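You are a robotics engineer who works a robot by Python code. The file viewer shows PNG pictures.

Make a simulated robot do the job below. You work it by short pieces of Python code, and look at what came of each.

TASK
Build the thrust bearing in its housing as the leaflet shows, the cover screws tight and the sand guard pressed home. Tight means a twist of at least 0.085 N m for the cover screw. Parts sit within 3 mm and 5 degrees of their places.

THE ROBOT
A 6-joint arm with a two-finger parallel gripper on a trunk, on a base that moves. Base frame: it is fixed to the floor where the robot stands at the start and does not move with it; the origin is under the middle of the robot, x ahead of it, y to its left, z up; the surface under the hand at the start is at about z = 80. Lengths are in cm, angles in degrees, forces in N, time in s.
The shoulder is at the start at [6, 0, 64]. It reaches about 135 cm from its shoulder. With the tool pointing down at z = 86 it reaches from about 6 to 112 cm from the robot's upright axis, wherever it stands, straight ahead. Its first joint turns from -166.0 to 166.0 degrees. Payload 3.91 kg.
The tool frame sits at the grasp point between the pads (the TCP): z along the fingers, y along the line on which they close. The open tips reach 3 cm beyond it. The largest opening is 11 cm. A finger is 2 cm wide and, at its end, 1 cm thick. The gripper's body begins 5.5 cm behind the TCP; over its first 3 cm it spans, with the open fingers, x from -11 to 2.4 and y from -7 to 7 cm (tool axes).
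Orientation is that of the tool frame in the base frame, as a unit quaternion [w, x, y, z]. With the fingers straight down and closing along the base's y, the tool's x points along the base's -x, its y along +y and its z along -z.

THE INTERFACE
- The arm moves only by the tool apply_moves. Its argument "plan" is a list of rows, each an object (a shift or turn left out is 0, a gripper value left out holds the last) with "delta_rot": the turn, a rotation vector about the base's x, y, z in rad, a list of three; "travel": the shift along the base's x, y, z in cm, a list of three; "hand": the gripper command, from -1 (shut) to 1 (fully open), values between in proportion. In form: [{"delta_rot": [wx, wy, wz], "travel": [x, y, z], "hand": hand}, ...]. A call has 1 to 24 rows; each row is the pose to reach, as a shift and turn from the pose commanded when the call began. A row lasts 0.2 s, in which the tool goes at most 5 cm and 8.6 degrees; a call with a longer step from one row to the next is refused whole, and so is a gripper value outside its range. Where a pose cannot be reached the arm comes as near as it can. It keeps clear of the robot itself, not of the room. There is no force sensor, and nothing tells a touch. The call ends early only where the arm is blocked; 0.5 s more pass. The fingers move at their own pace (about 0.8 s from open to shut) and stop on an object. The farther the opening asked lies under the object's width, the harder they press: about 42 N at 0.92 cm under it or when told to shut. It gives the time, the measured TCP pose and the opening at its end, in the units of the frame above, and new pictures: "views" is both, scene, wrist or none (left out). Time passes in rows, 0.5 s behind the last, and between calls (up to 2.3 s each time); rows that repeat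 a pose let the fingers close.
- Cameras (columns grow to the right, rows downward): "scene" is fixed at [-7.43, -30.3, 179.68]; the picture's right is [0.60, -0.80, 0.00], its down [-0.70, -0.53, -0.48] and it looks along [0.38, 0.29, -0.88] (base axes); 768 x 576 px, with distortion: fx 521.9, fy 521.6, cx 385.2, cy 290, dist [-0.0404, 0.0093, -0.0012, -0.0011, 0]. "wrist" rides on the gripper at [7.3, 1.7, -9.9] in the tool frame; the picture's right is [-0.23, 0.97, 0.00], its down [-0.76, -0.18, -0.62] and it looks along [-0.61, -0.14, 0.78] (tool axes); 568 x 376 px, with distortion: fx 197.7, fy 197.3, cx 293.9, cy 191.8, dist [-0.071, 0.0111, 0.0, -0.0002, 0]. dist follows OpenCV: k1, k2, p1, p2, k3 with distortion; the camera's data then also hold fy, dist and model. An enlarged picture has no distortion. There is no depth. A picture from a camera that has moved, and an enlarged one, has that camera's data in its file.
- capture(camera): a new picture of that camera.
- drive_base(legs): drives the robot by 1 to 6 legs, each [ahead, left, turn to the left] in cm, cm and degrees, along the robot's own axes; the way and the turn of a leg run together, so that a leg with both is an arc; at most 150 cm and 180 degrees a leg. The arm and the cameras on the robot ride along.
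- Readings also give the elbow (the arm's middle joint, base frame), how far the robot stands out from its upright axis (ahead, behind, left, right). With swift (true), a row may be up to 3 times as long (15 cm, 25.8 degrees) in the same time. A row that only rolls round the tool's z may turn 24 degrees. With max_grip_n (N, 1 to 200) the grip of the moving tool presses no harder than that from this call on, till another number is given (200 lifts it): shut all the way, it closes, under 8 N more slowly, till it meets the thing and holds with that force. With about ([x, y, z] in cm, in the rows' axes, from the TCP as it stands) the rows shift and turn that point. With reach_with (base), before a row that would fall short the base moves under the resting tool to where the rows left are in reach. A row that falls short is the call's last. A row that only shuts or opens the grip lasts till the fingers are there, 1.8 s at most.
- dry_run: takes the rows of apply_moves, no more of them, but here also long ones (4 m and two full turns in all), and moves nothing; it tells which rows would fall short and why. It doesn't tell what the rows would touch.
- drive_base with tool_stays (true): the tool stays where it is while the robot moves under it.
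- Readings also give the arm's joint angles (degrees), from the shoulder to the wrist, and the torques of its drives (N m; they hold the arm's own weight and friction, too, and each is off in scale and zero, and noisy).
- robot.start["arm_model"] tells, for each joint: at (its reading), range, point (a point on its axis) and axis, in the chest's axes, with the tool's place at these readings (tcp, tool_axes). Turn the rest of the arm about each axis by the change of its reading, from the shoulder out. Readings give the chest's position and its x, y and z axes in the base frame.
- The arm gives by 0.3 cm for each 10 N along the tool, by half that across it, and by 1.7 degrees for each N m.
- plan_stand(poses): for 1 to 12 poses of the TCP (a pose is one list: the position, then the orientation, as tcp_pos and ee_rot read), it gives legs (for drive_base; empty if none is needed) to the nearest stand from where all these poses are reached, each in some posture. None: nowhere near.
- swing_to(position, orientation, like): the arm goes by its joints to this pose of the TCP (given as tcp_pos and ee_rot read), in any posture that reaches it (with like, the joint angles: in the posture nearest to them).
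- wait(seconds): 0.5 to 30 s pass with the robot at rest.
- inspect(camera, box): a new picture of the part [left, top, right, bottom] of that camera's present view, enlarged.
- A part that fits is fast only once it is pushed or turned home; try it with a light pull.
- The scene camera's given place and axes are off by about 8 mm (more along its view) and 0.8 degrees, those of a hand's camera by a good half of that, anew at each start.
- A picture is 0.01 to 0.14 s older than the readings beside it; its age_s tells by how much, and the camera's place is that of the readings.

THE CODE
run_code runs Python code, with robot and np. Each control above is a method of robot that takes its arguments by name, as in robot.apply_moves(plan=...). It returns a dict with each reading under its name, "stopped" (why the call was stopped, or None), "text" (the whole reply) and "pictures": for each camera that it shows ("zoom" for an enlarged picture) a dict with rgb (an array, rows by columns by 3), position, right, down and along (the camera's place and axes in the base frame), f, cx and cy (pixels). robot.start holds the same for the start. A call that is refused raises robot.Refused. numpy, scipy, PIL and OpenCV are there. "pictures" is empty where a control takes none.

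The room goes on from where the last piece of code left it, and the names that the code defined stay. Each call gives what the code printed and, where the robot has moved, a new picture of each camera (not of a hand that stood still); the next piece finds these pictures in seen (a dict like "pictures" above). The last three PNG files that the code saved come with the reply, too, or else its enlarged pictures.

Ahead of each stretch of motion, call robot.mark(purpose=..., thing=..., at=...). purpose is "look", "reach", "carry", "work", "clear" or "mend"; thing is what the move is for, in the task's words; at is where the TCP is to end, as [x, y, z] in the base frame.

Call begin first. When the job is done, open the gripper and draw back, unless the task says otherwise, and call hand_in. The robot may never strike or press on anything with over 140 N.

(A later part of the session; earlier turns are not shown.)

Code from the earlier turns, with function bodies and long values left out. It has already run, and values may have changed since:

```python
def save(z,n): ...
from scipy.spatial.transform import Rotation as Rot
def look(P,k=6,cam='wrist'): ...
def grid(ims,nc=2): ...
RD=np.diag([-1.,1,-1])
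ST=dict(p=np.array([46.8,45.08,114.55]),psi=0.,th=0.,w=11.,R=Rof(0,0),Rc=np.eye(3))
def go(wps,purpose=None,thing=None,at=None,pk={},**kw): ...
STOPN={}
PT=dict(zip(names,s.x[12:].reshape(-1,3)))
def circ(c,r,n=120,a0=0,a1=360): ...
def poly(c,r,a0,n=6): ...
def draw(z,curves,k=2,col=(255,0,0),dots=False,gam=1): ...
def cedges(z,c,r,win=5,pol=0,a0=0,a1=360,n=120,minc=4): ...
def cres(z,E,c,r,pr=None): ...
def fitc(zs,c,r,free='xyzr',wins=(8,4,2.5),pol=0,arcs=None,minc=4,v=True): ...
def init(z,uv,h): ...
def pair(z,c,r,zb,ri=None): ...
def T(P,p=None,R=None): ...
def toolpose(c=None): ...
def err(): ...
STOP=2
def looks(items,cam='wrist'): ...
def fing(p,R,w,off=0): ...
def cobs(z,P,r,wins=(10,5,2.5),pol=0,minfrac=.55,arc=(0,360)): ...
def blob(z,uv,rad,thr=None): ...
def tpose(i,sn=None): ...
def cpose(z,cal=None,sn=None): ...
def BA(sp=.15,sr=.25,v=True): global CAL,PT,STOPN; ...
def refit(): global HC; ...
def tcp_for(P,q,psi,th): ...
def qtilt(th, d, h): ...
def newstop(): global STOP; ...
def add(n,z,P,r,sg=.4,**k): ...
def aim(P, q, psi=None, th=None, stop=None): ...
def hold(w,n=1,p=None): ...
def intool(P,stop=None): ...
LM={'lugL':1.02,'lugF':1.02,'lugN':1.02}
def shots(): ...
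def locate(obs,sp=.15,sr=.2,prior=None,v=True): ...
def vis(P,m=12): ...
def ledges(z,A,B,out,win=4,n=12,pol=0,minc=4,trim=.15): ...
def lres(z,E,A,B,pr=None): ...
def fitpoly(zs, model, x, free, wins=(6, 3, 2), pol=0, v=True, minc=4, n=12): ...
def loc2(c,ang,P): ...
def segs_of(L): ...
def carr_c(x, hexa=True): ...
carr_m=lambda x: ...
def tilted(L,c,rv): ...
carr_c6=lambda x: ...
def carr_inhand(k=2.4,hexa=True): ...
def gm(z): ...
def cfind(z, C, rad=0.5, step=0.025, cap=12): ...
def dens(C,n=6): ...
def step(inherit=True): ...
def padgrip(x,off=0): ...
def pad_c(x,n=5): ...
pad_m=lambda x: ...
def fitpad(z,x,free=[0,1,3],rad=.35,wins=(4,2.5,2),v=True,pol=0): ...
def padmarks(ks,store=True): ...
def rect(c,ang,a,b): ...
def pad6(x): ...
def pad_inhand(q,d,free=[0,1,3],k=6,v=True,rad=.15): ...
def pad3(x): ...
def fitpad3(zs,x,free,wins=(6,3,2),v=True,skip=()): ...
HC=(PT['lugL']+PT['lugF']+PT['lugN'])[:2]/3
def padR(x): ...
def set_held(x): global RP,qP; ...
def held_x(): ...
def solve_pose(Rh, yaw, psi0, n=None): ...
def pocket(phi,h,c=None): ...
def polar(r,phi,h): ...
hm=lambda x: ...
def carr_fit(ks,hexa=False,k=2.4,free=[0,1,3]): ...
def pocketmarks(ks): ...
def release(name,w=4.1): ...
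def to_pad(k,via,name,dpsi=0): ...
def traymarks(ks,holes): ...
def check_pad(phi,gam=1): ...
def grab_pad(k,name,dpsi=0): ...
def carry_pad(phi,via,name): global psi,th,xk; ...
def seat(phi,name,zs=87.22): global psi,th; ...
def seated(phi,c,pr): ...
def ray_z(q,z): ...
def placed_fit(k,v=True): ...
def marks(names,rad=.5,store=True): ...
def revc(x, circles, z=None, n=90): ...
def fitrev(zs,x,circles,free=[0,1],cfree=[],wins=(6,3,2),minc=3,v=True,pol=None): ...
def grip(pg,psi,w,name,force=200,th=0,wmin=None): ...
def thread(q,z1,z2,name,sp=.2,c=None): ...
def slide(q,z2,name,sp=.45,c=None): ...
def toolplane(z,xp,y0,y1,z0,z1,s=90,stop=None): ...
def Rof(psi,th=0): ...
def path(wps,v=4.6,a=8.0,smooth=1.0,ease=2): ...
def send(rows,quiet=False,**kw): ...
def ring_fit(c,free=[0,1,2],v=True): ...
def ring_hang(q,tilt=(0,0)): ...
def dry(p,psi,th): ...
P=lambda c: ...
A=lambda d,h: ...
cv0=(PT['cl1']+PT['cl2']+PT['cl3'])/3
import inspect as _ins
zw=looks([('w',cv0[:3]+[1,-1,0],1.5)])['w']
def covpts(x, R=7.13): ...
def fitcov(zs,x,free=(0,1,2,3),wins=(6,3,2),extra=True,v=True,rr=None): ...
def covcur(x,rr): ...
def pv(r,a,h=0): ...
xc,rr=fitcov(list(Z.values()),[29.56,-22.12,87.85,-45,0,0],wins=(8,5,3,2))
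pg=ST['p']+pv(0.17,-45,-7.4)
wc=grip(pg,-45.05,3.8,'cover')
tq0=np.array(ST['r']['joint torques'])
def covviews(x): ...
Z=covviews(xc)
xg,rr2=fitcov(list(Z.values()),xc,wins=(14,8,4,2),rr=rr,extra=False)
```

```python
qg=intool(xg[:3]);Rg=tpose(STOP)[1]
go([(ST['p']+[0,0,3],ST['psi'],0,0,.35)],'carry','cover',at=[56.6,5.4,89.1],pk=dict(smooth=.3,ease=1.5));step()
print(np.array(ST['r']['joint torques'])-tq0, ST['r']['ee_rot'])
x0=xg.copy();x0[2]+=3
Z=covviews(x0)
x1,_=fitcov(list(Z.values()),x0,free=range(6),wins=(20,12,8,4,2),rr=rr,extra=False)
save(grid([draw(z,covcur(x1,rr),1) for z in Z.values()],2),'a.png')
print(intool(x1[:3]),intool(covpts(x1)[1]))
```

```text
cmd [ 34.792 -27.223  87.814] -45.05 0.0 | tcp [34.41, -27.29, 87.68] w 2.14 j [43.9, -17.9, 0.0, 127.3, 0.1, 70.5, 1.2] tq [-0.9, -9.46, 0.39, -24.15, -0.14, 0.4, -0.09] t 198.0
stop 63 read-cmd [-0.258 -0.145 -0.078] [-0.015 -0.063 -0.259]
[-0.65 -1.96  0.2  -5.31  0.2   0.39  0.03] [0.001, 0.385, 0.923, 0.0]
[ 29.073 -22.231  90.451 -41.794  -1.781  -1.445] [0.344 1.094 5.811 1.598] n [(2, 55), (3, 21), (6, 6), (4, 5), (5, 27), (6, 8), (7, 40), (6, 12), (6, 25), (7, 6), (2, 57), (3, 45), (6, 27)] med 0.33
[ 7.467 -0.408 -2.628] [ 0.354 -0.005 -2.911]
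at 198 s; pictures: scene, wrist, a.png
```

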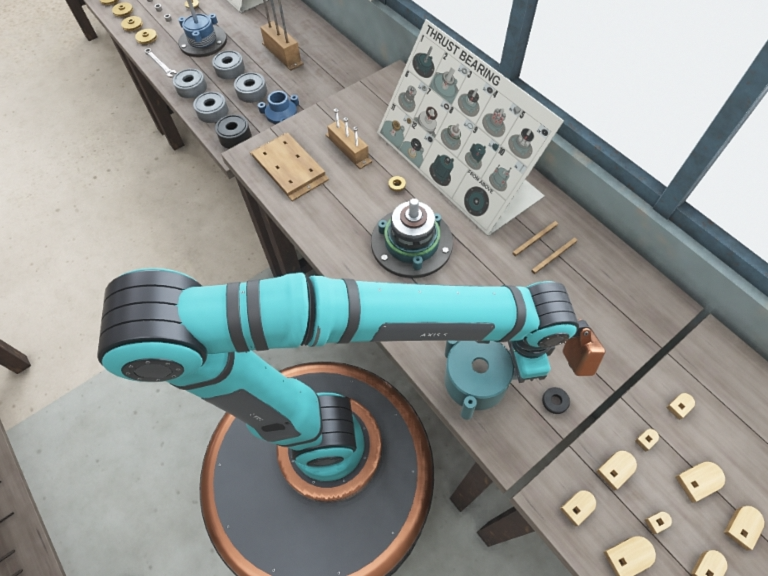

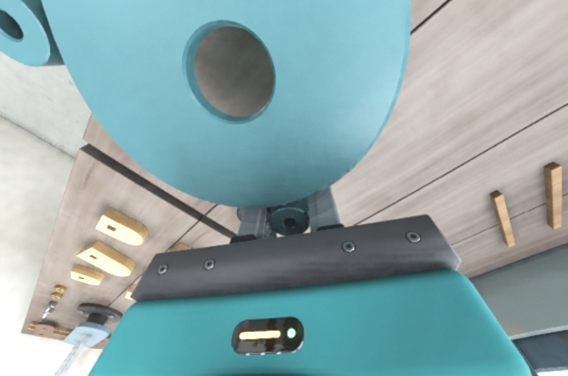

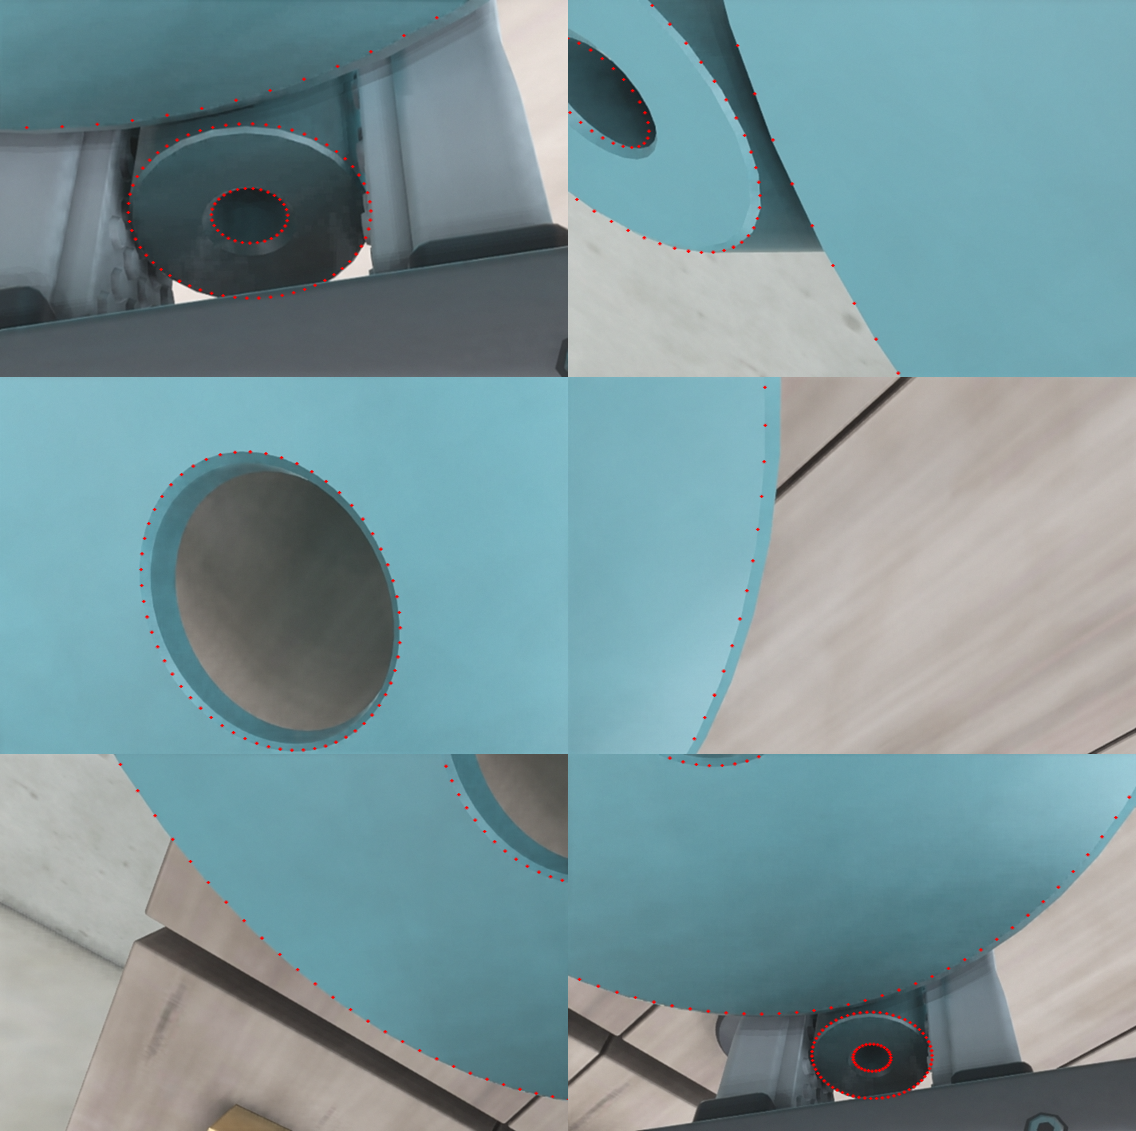

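```python
Z=covviews(x1)
x2,_=fitcov(list(Z.values()),x1,free=range(6),wins=(8,4,2),rr=rr,extra=False)
print(intool(x2[:3]),intool(covpts(x2)[1]))
zs=look(x2[:3]-[0,0,4],6,'scene')
save(draw(zs,covcur(x2,rr),2),'a.png')
print(robot.capture(camera='wrist')['time_s'])
```

```text
[ 29.073 -22.233  90.434 -41.789  -1.688  -1.69 ] [0.344 1.094 5.811 1.598] n [(2, 53), (3, 19), (6, 4), (4, 39), (5, 10), (7, 40), (6, 12), (6, 11), (7, 6), (2, 60), (3, 44), (6, 18), (7, 10)] med 0.29
[ 7.465 -0.409 -2.611] [ 0.353 -0.006 -2.91 ]
Traceback (most recent call last):
  File "code104", line 6, in <module>
    print(robot.capture(camera='wrist')['time_s'])
          ~~~~~~~~~~~~~~~~~~~~~~~~~~~~~^^^^^^^^^^
KeyError: 'time_s'
at 198 s; pictures: a.png
```

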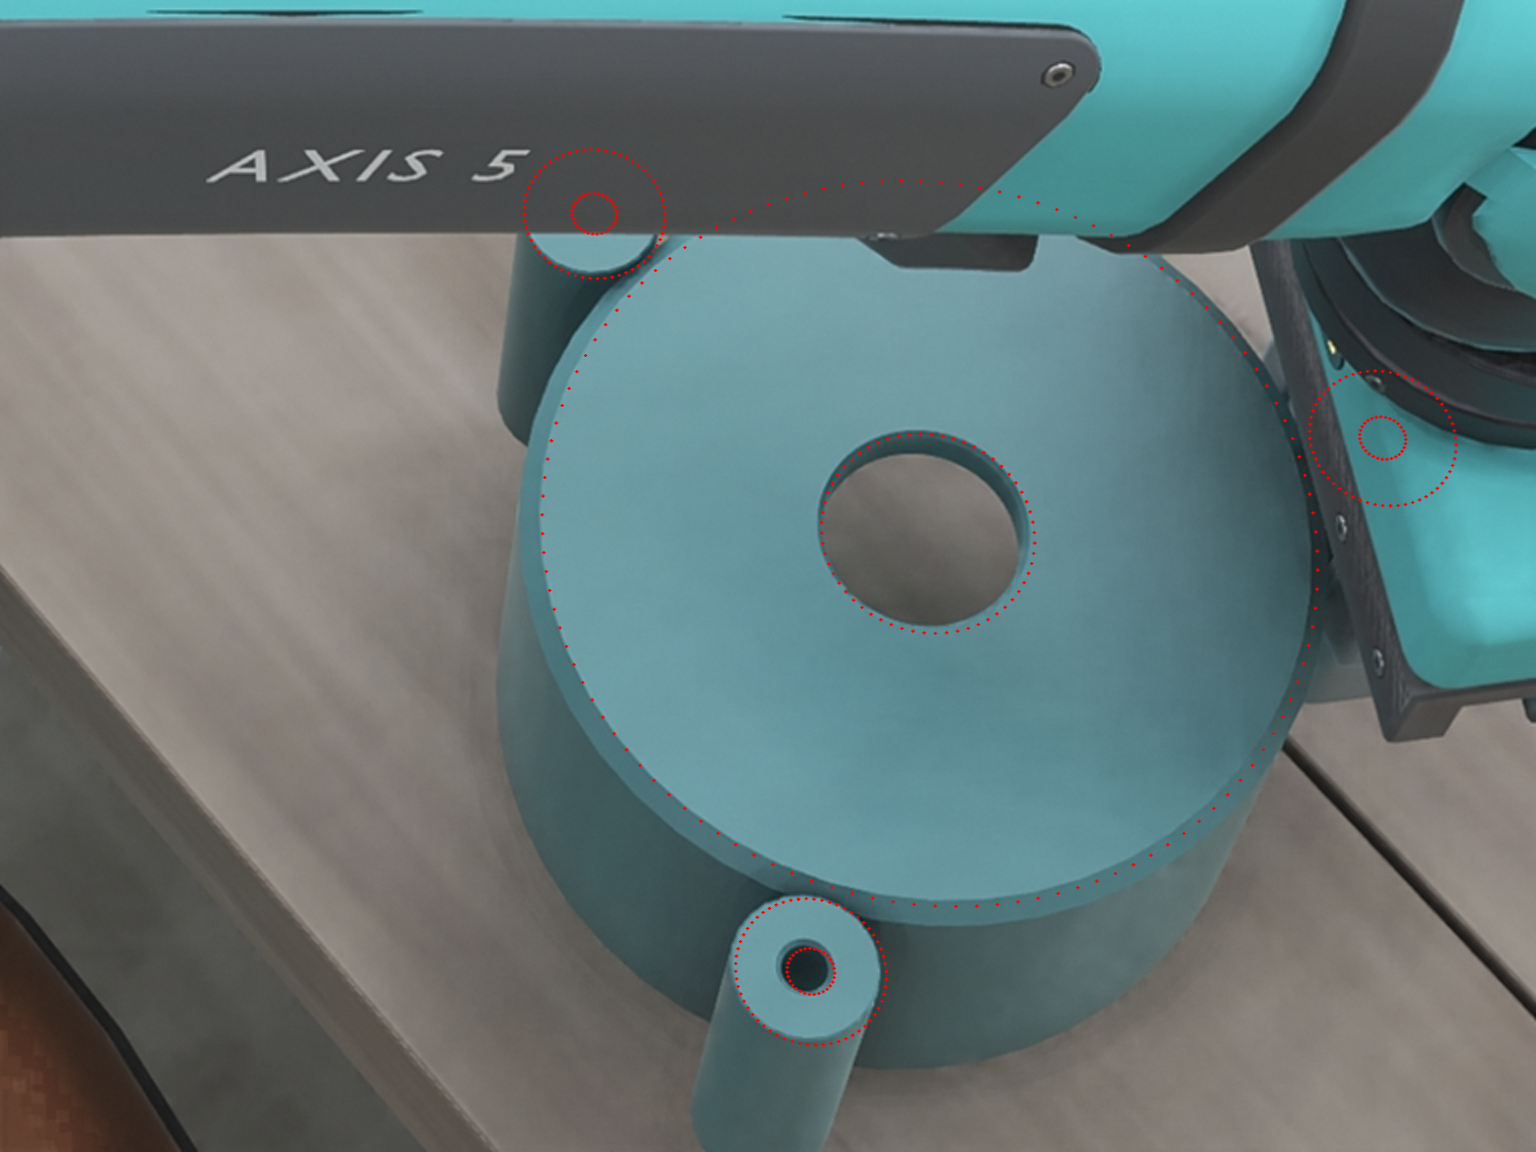

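```python
def covR(x): return Rot.from_rotvec(np.radians([x[4],x[5],0])).as_matrix()@Rot.from_euler('z',x[3],degrees=True).as_matrix()
def covtool(x):
    p,R=tpose(STOP);return (x[:3]-p)@R, R.T@covR(x)
def covworld(q,Rc,pr=None):
    p,R=pr or tpose(STOP);W=R@Rc;n=W[:,2];ax=np.cross([0,0,1],n);rv=ax/max(np.linalg.norm(ax),1e-12)*np.arcsin(np.linalg.norm(ax))
    Y=Rot.from_rotvec(rv).as_matrix().T@W;return np.r_[p+R@q,np.degrees(np.arctan2(Y[1,0],Y[0,0])),np.degrees(rv[:2])]
def covcmd(xt,q,Rc):
    n=STOPN[STOP];Rn=Rot.from_rotvec(np.radians(n[3:])).as_matrix()
    Rt=covR(np.asarray(xt,float))@Rc.T;Rcmd=Rn.T@Rt
    e=Rot.from_matrix(Rcmd@RD.T).as_euler('ZYX',degrees=True)
    return np.asarray(xt[:3],float)-Rt@q-n[:3],e[0],complex(e[1],e[2])
qC,RC=covtool((x1+x2)/2);print(qC,covworld(qC,RC))
pH,psH,thH=covcmd([*HC,104.2,-14.9,0,0],qC,RC);print(pH,psH,thH)
wps=[(ST['p']+[1.5,1,9],ST['psi']+1,thH*.5,0,.5),(np.r_[44,-14,pH[2]+.3],-33,thH,0,.55),(pH,psH,thH,0,.5)]
rows=path(wps,smooth=2.5,ease=4);print(len(rows))
for p,ps,th,w in rows[::2]:
    c=p+Rof(ps,th)@qC;print(np.round(c,1),round(np.linalg.norm(c[:2]-HC),1),round(c[2]-7.95,1))
```

```text
[ 7.466 -0.409 -2.62 ] [ 29.073 -22.232  90.442 -41.792  -1.735  -1.567]
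[ 56.745   5.379 101.271] -18.155855011146443 (2.3304414273823877+0.10950399057092515j)
25
[ 29.3 -22.2  90.7] 35.7 82.8
[ 29.6 -22.   92.9] 35.4 85.0
[ 30.5 -21.2  96.6] 34.2 88.7
[ 31.9 -19.3  99.7] 31.9 91.7
[ 33.8 -16.4 101.8] 28.4 93.8
[ 36.  -12.9 103.2] 24.3 95.3
[ 38.2  -9.5 104.1] 20.2 96.1
[ 40.5  -6.1 104.4] 16.1 96.5
[ 42.7  -2.7 104.4] 12.1 96.4
[ 45.    0.6 104.3] 8.0 96.4
[ 47.3   3.9 104.2] 4.0 96.3
[ 49.    6.4 104.2] 0.9 96.3
[ 49.6   7.3 104.2] 0.2 96.2
at 198 s; pictures: none, as the robot has not moved
```

```python
robot.mark(purpose='carry',thing='cover',at=[56.7,5.4,89.1])
send(rows[:-2]+[rows[-1]] if np.linalg.norm(rows[-1][0]-rows[-3][0])<1 else rows);step(False)
x0=covworld(qC,RC)
Z=covviews(x0)
x3,_=fitcov(list(Z.values()),x0,free=range(6),wins=(20,12,8,4,2),rr=rr,extra=False)
save(grid([draw(z,covcur(x3,rr),1) for z in Z.values()],2),'a.png')
print(intool(x3[:3]),intool(covpts(x3)[1]))
zs=look(x3[:3]-[0,0,8],4,'scene')
save(draw(zs,covcur(x3,rr),2),'b.png')
```

```text
cmd [ 56.745   5.379 101.271] -18.16 (2.33+0.11j) | tcp [56.56, 5.3, 101.35] w 2.14 j [-5.5, -8.0, 0.0, 104.6, 1.3, 85.1, 23.3] tq [-0.91, -20.69, 0.12, -24.31, 0.02, 0.38, -0.05] t 203.9
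stop 64 read-cmd [-0.301 -0.06   0.008] [ 0.339 -0.113  0.117]
[ 49.733   7.262 104.22  -15.381   1.346   0.844] [0.344 1.094 5.811 1.598] n [(2, 42), (3, 23), (6, 7), (4, 43), (5, 7), (7, 20), (6, 11), (6, 1), (7, 5), (2, 58), (3, 35), (6, 20)] med 0.37
[ 7.364 -0.391 -2.653] [ 0.244 -0.044 -2.796]
at 204 s; pictures: scene, wrist, a.png, b.png
```

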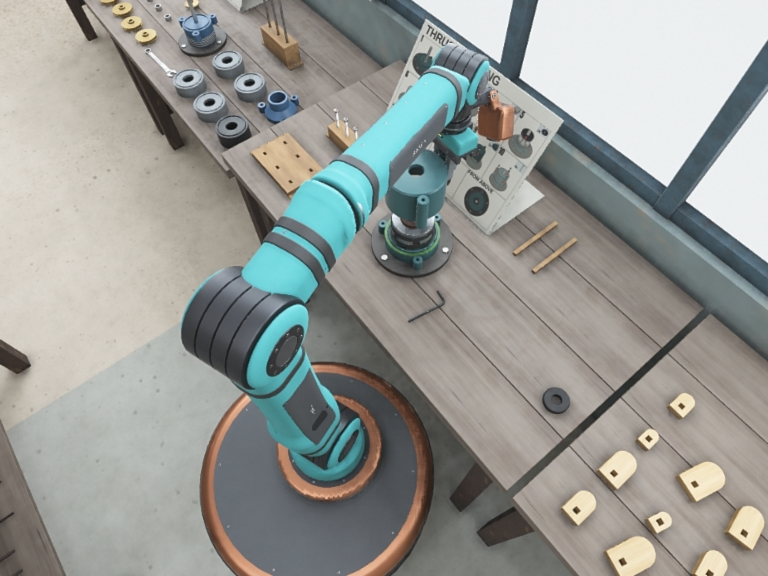

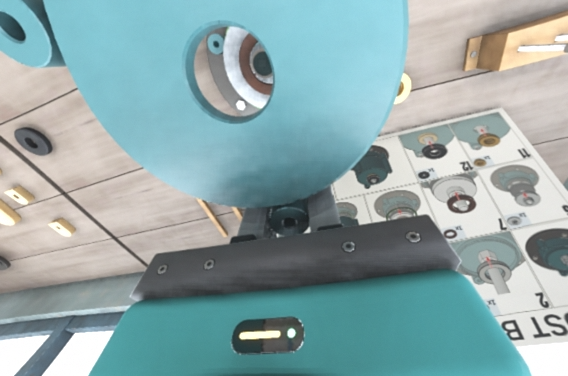

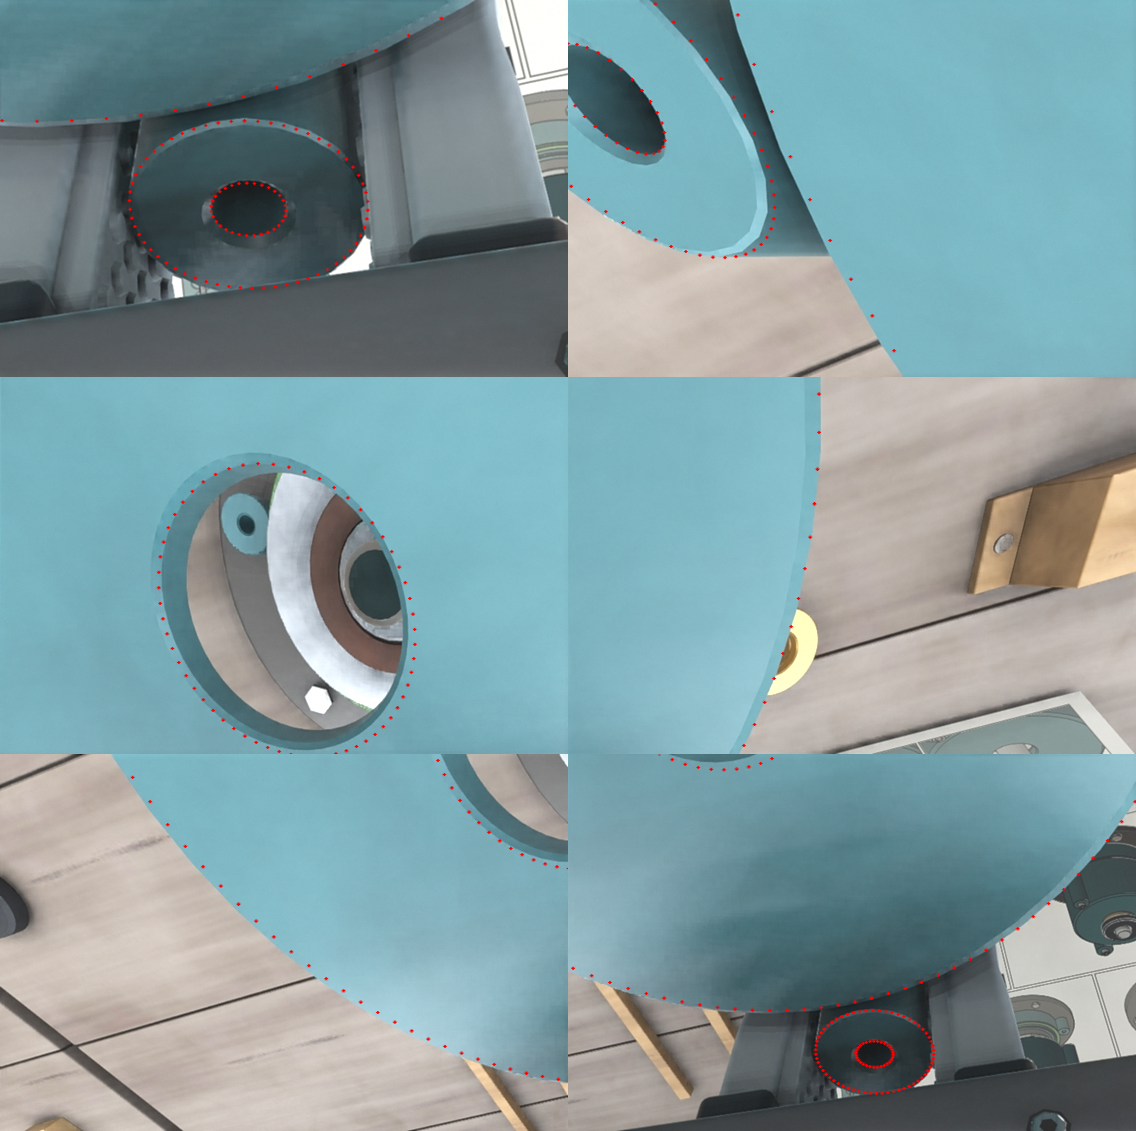

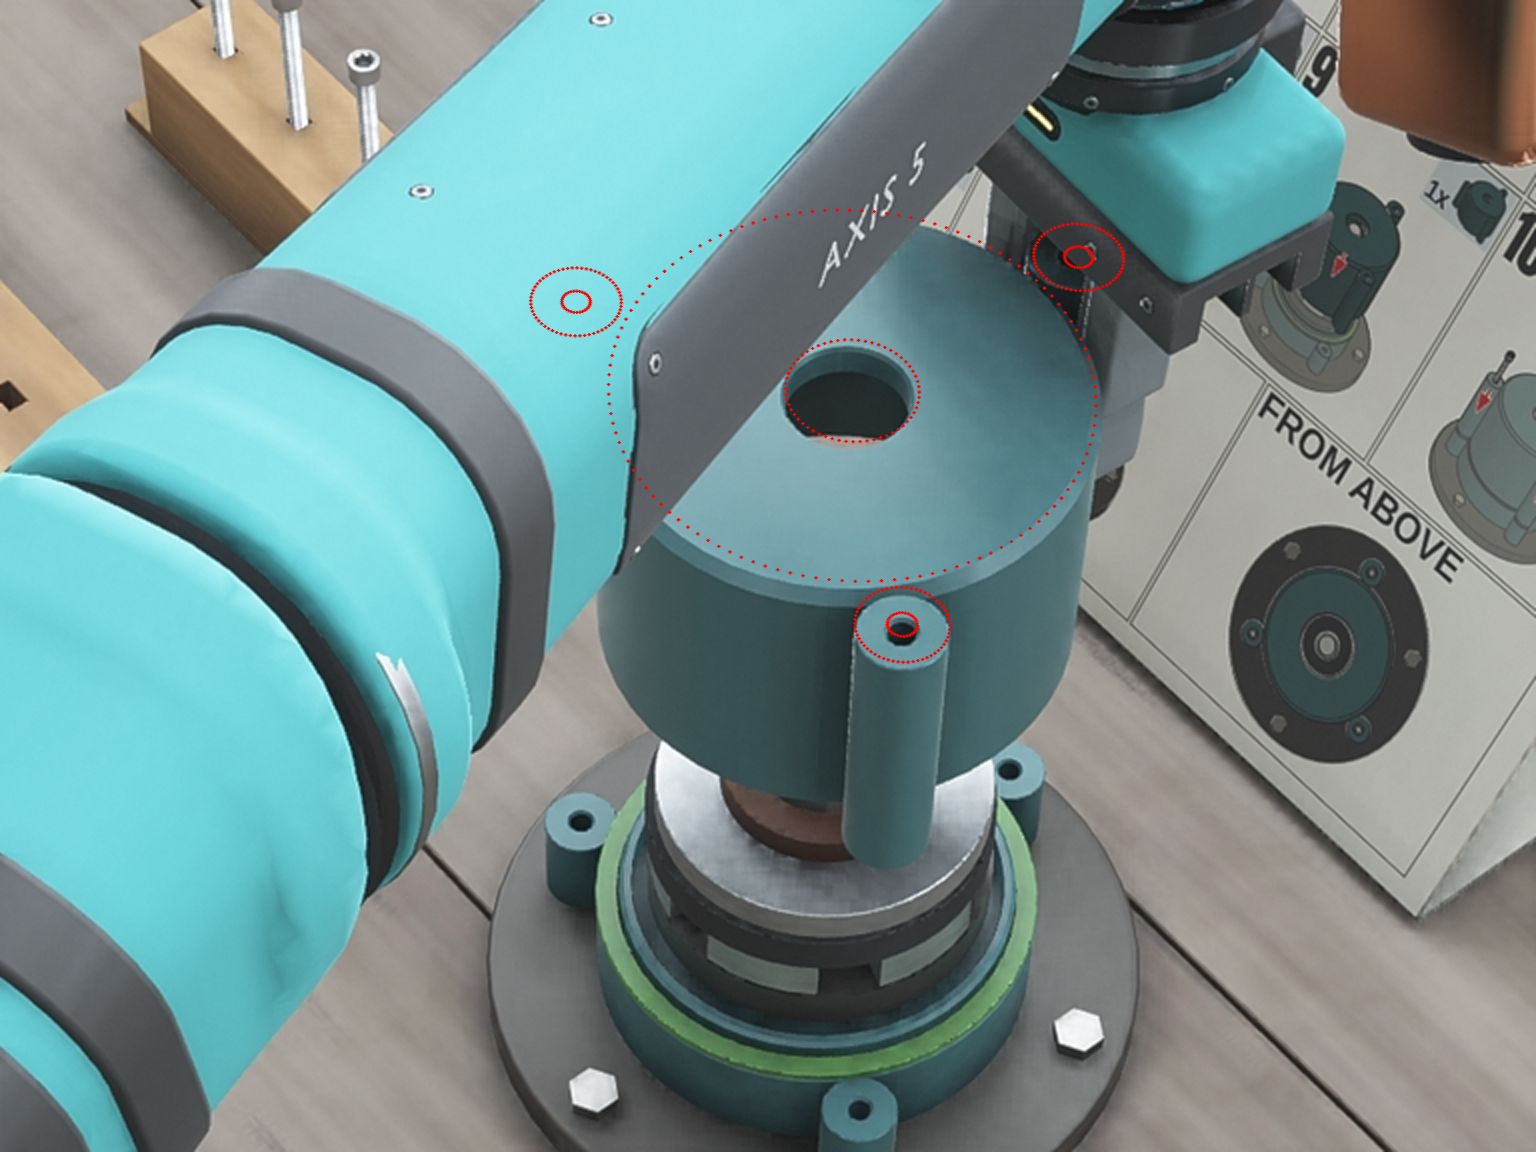

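```python
x3,_=fitcov(list(Z.values()),x0,free=range(6),wins=(5,3,2),rr=rr,extra=False)
print(x0);print(intool(x3[:3]),intool(covpts(x3)[1]))
save(grid([draw(z,covcur(x3,rr),1) for z in Z.values()],2),'a.png')
qC2,RC2=covtool(x3)
LM['guard']=2.57
obs,V=marks(['lugN','boltR','rivS','guard','shaft','rivP'],rad=.7,store=False)
save(grid([draw(z,[circ(PT[n],LM.get(n,.7),60)],1) for n,z in V.items()],2),'b.png')
```

```text
[ 49.605   7.241 104.146 -14.609  -0.137  -0.31 ] [0.344 1.094 5.811 1.598] n [(2, 58), (3, 26), (6, 5), (4, 7), (5, 27), (6, 8), (7, 51), (6, 12), (6, 25), (7, 10), (2, 59), (3, 44), (6, 24)] med 0.35
[ 49.629   7.277 104.191 -14.921  -0.001  -0.019]
[ 7.476 -0.45  -2.575] [ 0.367 -0.008 -2.905]
marks [('lugN', [0.03, -0.12]), ('boltR', [0.0, -0.17]), ('rivS', [0.08, -0.4]), ('guard', [-0.37, -0.57]), ('shaft', [0.08, -0.07])]
at 204 s; pictures: a.png, b.png
```

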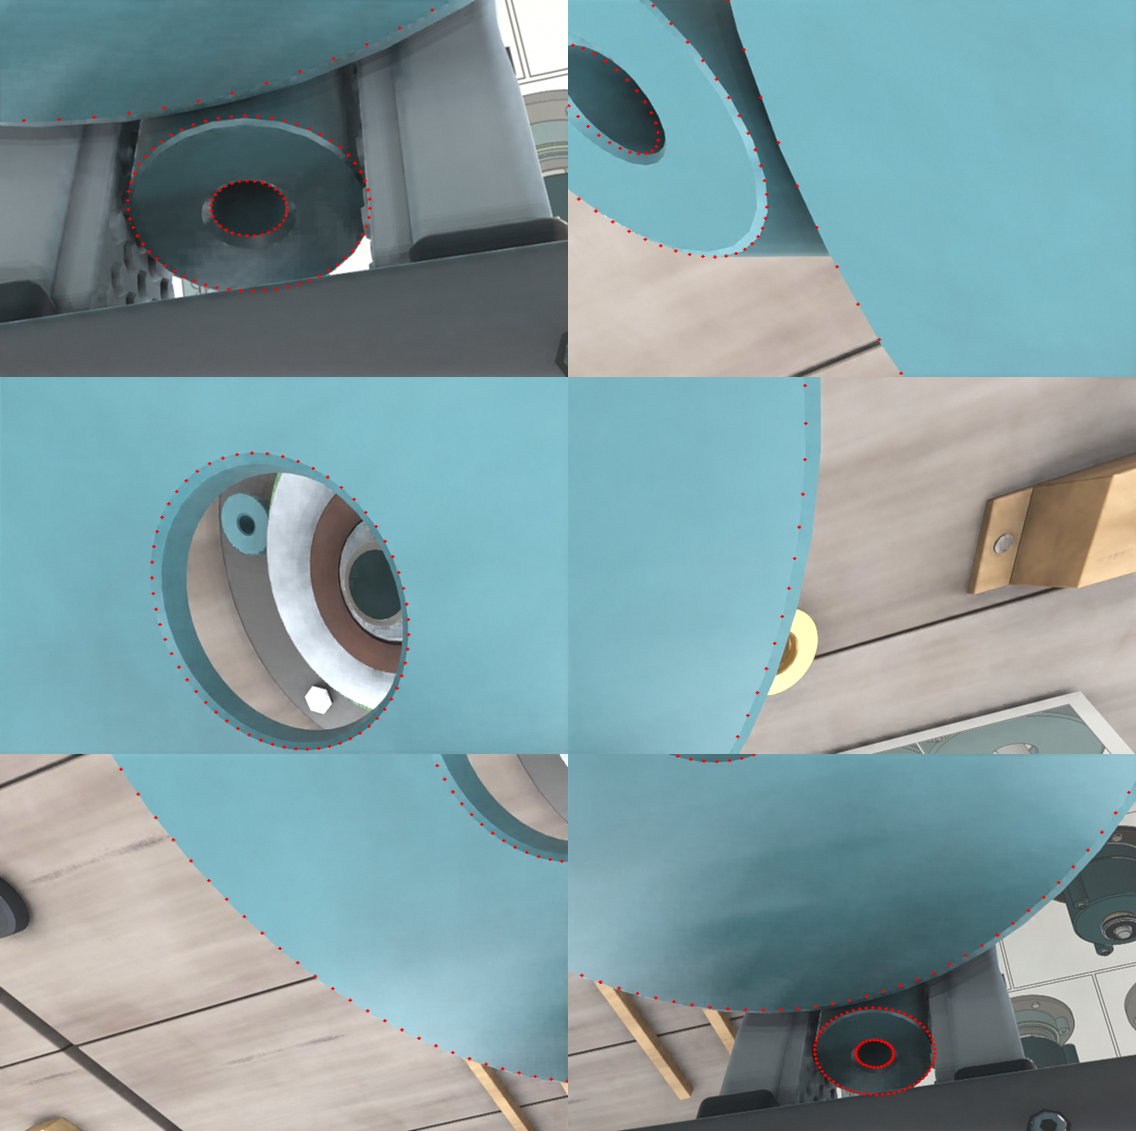

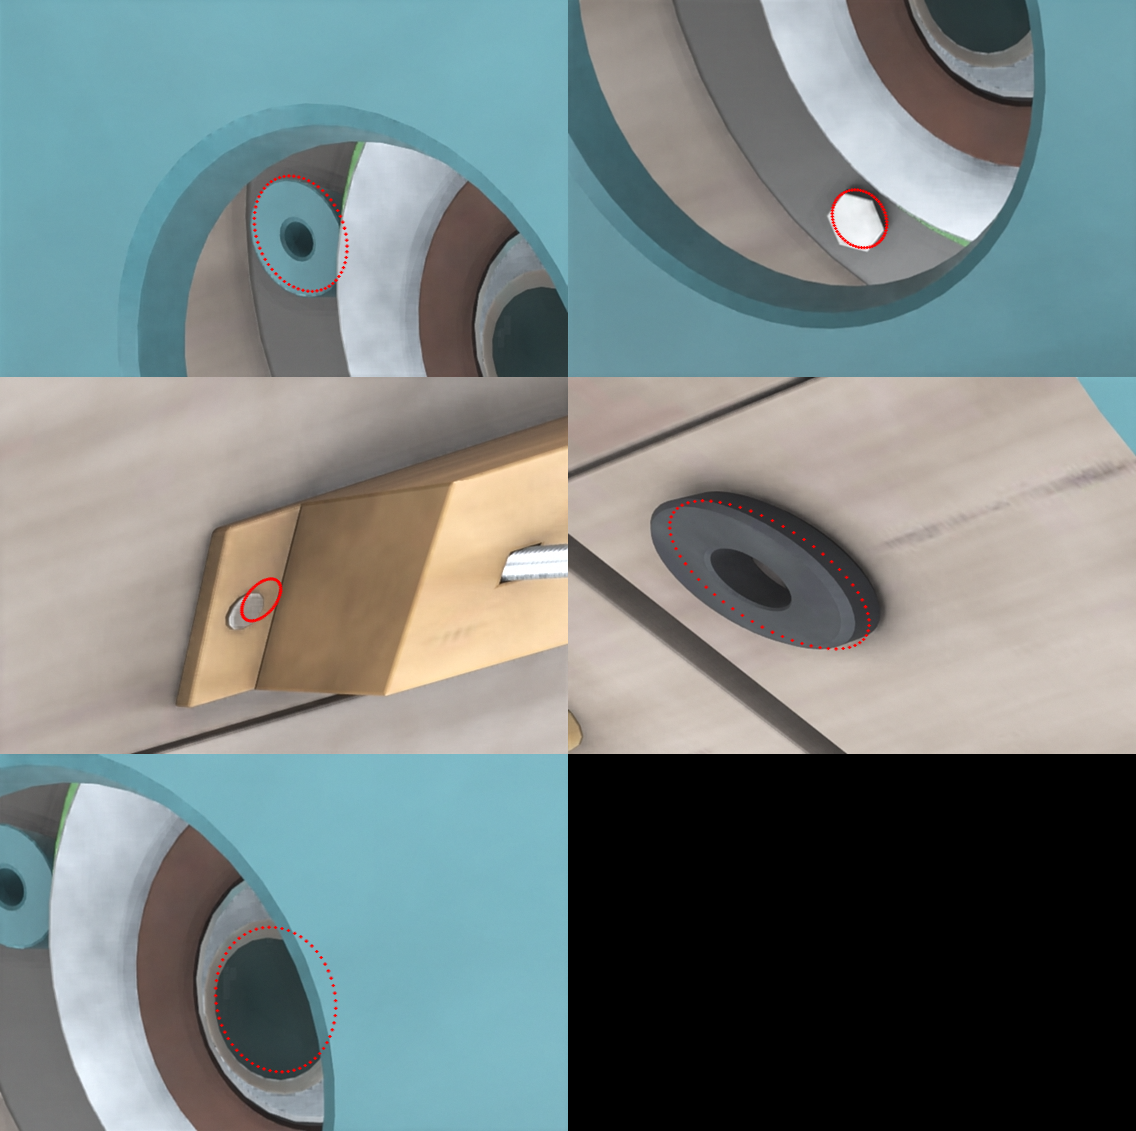

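```python
obs=[(P,z,uv,sg if i!=3 else 1.5) for i,(P,z,uv,sg) in enumerate(obs)]
locate(obs,sp=.15,sr=.3)
xw=covworld(qC2,RC2);print('wrist',xw,xw[:2]-HC)
zs=look(xw[:3]+[-3,-3,-3],6,'scene')
xs,_=fitcov([zs],xw,free=(0,1,3),wins=(5,3,2),rr=rr,extra=False)
def covlow(x,H=7.95):
    Rt=Rot.from_rotvec(np.radians([x[4],x[5],0])).as_matrix()
    return [x[:3]+P@Rt.T for P in (circ([0,0,-H],6.13),circ(pv(7.13,x[3]-120,-H),1.1,40))]
save(draw(zs,covcur(xw,rr)+covlow(xw),2),'a.png')
```

```text
located [-0.08   0.078  0.036  0.31  -0.115  0.256] res px [0.3 0.8 0.3 1.7 0.5]
wrist [ 49.511   7.271 104.178 -14.353   0.174  -0.425] [ 0.036 -0.001]
[ 49.506   7.219 104.178 -14.587   0.174  -0.425] [0.344 1.094 5.811 1.598] n [(2, 30), (3, 28), (4, 48), (5, 58), (6, 67), (7, 50)] med 0.41
at 204 s; pictures: a.png
```

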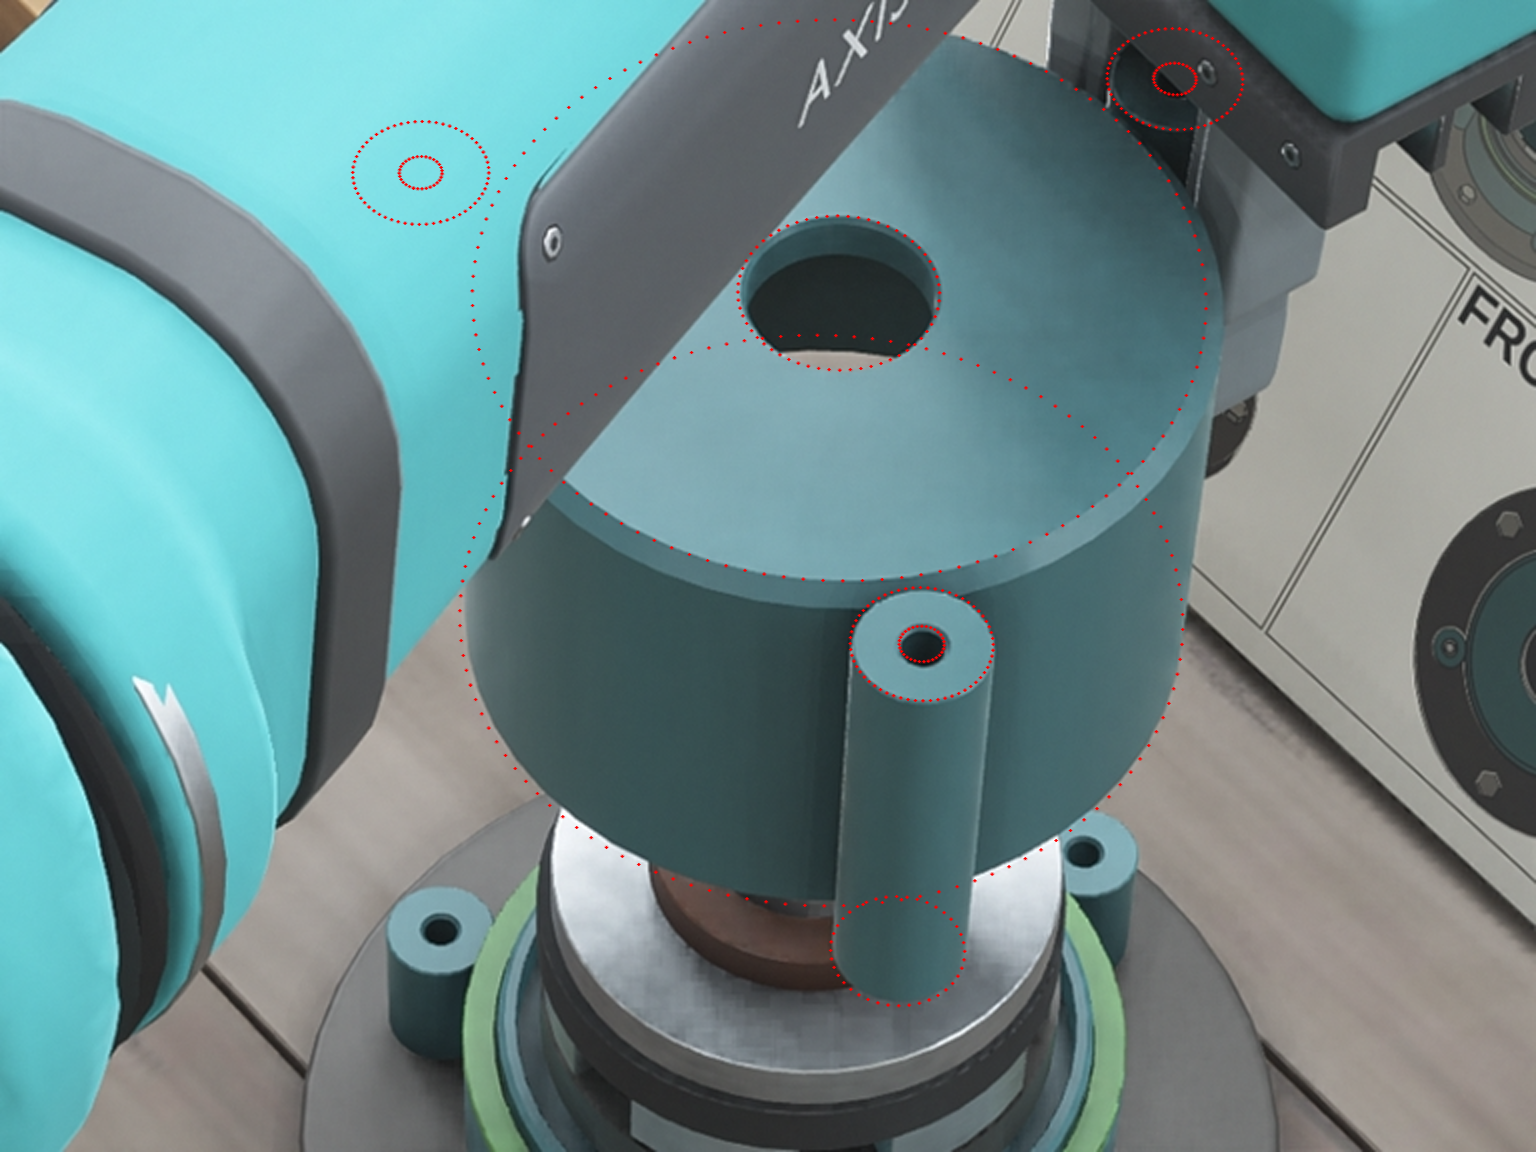

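```python
qC,RC=qC2,RC2
p,ps,th=covcmd([HC[0],HC[1]+.02,93.3,-14.8,0,0],qC,RC);print(p,ps,th)
p1=np.r_[p[:2],ST['p'][2]-1.5]
go([(p1,ps,th,0,.3),(p+[0,0,1],ps,th,0,.4),(p,ps,th,0,.2)],'carry','cover',at=[p[0],p[1],89.1],pk=dict(smooth=.5,ease=1.5));pr=step()
x0=covworld(qC,RC)
Z=covviews(x0)
x3,_=fitcov(list(Z.values()),x0,free=range(6),wins=(5,3,2),rr=rr,extra=False)
print(intool(x3[:3]),intool(covpts(x3)[1]));qC2,RC2=covtool(x3)
obs,V=marks(['rivS','guard','shaft'],rad=.5,store=False)
save(grid([draw(z,covcur(x3,rr)+[circ(PT['shaft'],.81,60)],1) for z in Z.values()],2),'a.png')
zs=look(x3[:3]+[-3,-3,-3],6,'scene')
xs,_=fitcov([zs],x3,free=(0,1,3),wins=(5,3,2),rr=rr,extra=False)
save(draw(zs,covcur(x3,rr)+covlow(x3)+[circ(PT['lugN'],1.02,40)],2),'b.png')
```

```text
[56.673  5.335 90.345] -18.617289696133362 (2.6785225463643156-0.1874964197453181j)
cmd [56.673  5.335 90.345] -18.62 (2.68-0.19j) | tcp [56.53, 5.17, 90.25] w 2.14 j [-5.4, -6.5, 0.0, 114.7, 1.3, 73.9, 23.4] tq [-0.32, -21.01, 0.31, -23.55, 0.16, 0.4, -0.07] t 206.0
stop 65 read-cmd [-0.124 -0.115 -0.069] [ 0.455 -0.09   0.185]
[ 49.474   7.299  93.284 -14.837  -0.126  -0.101] [0.344 1.094 5.811 1.598] n [(2, 55), (3, 24), (6, 7), (4, 7), (5, 28), (6, 8), (7, 51), (6, 12), (6, 24), (7, 8), (2, 54), (3, 43), (6, 22), (7, 8)] med 0.29
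[ 7.478 -0.444 -2.559] [ 0.37  -0.006 -2.905]
marks []
[ 49.536   7.21   93.284 -14.758  -0.126  -0.101] [0.344 1.094 5.811 1.598] n [(0, 6), (1, 8), (2, 21), (3, 30), (4, 45), (5, 56), (6, 72), (7, 51)] med 0.35
at 206 s; pictures: scene, wrist, a.png, b.png
```

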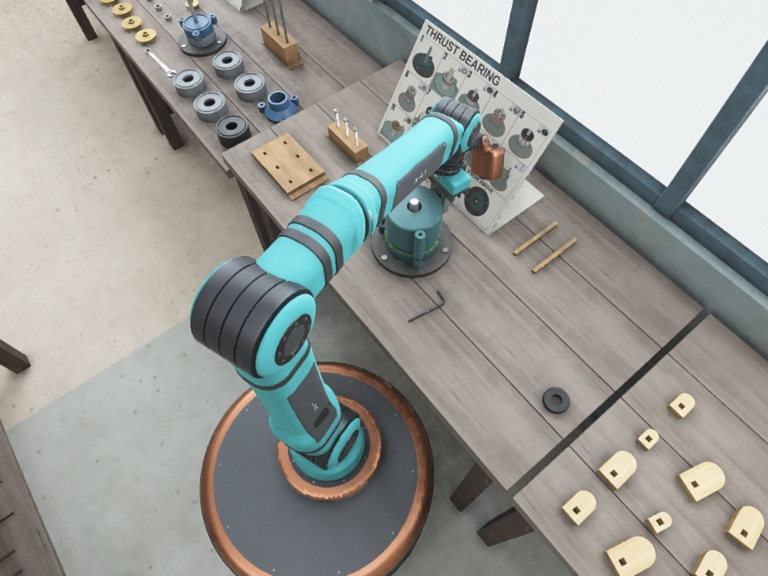

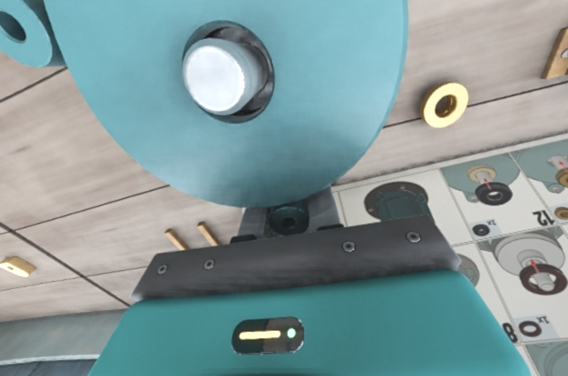

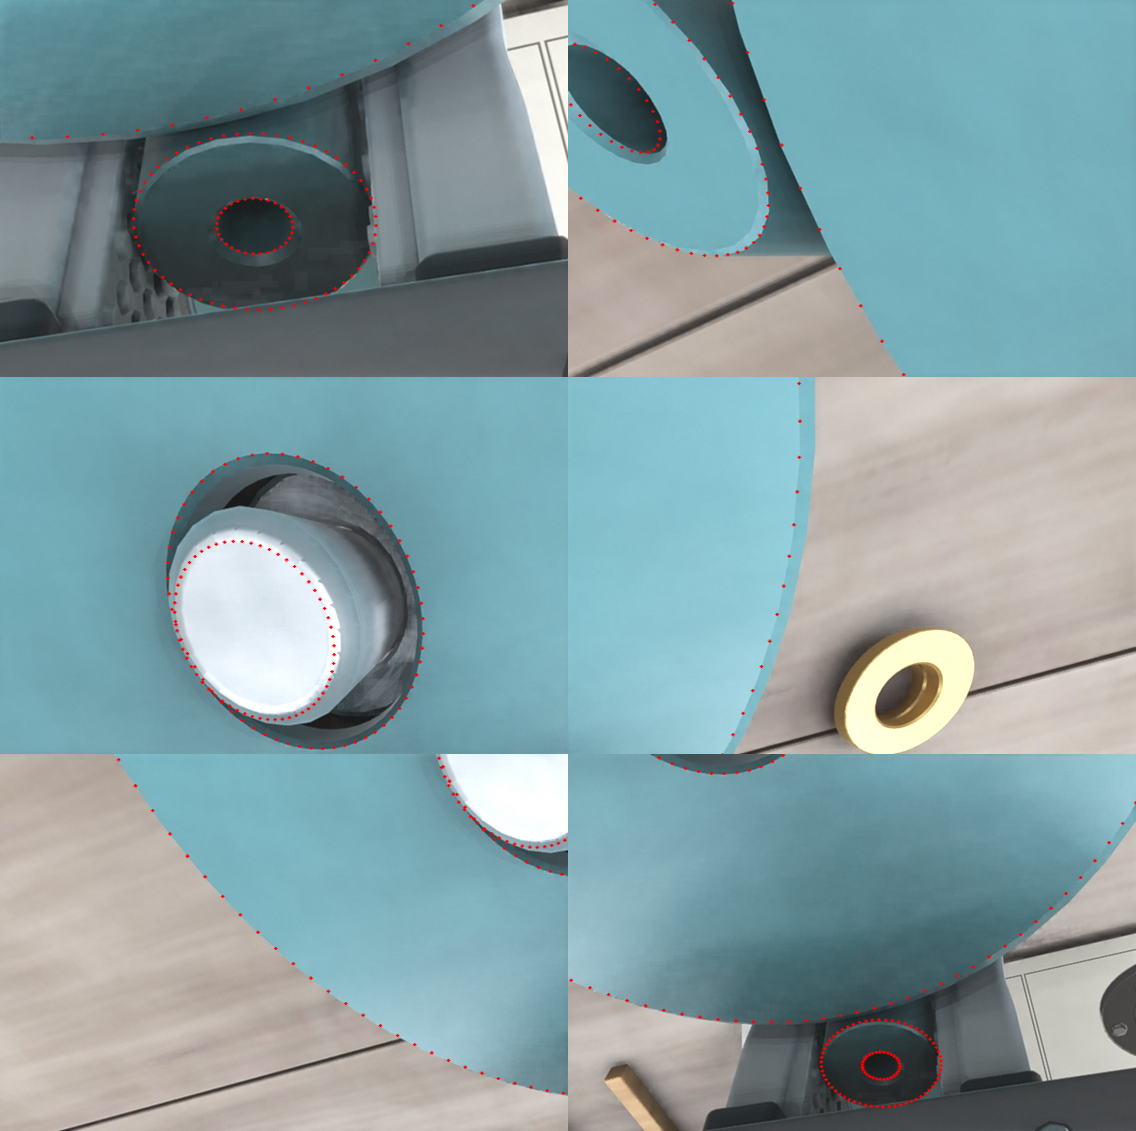

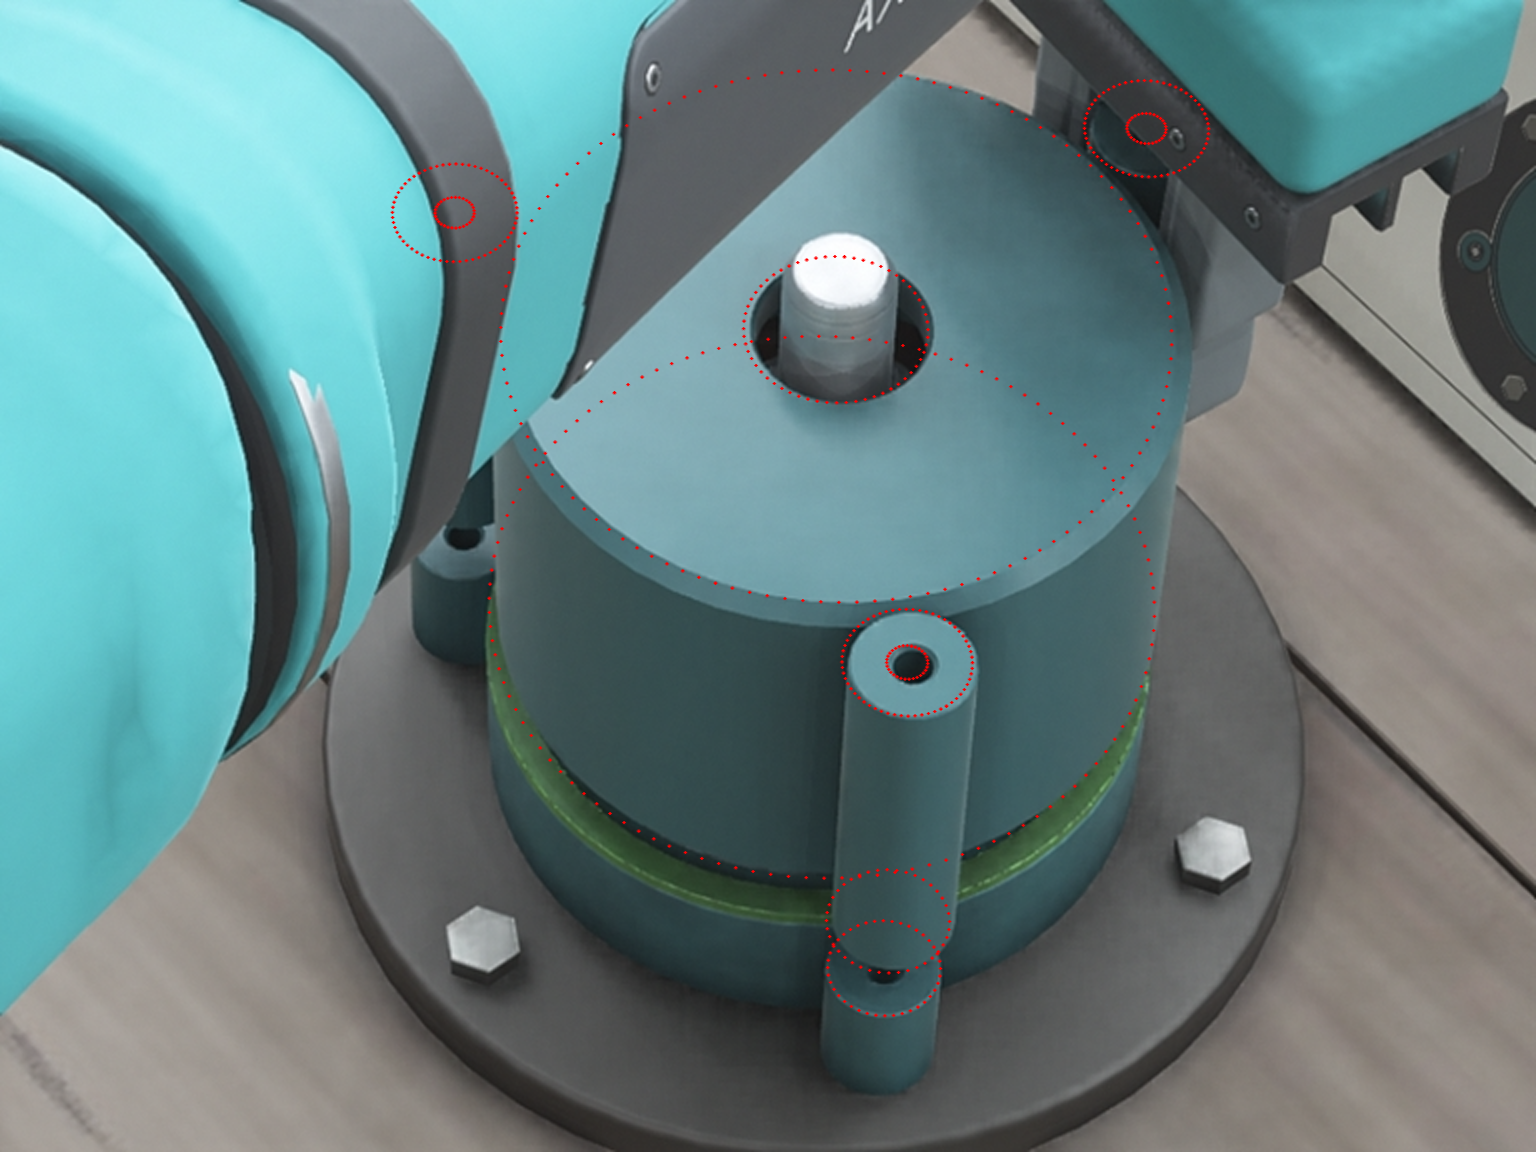

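```python
p0=ST['p']+[-.06,.065,0]
go([(p0-[0,0,.3],ST['psi']-.04,ST['th'],0,.12),(p0-[0,0,1.42],ST['psi']-.04,ST['th'],0,.1)],'carry','cover',pk=dict(smooth=.2,ease=1));pr=step()
x0=covworld(qC2,RC2)
Z=covviews(x0)
x3,_=fitcov(list(Z.values()),x0,free=range(6),wins=(5,3,2),rr=rr,extra=False)
print(intool(x3[:3]),intool(covpts(x3)[1]))
save(grid([draw(z,covcur(x3,rr)+[circ(PT['shaft'],.81,60)],1) for z in Z.values()],2),'a.png')
zs=look(x3[:3]+[-3,-3,-3],6,'scene')
xt=np.r_[HC,92.03,-14.9,0,0]
xs,_=fitcov([zs],xt,free=(0,1,3),wins=(5,3,2),rr=rr,extra=False)
save(draw(zs,covcur(xt,rr)+covlow(xt)+[circ(PT['lugN'],1.02,40)],2),'b.png')
```

```text
cmd [56.613  5.4   88.925] -18.66 (2.68-0.19j) | tcp [56.53, 5.23, 89.08] w 2.14 j [-5.5, -6.2, 0.0, 115.8, 1.3, 72.7, 23.4] tq [-1.0, -21.66, 0.17, -22.69, 0.05, 0.37, -0.05] t 207.2
stop 66 read-cmd [-0.216 -0.009  0.121] [0.458 0.001 0.136]
[ 49.41    7.372  91.849 -14.893  -0.169  -0.21 ] [0.344 1.094 5.811 1.598] n [(2, 55), (3, 22), (6, 6), (4, 9), (5, 29), (6, 8), (7, 38), (6, 12), (6, 24), (7, 1), (2, 56), (3, 43), (6, 19), (7, 5)] med 0.3
[ 7.483 -0.442 -2.544] [ 0.376 -0.007 -2.905]
[ 49.396   7.284  92.03  -14.742   0.      0.   ] [0.344 1.094 5.811 1.598] n [(0, 12), (1, 1), (2, 21), (3, 34), (4, 47), (5, 59), (6, 72), (7, 52)] med 0.37
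at 207 s; pictures: scene, wrist, a.png, b.png
```

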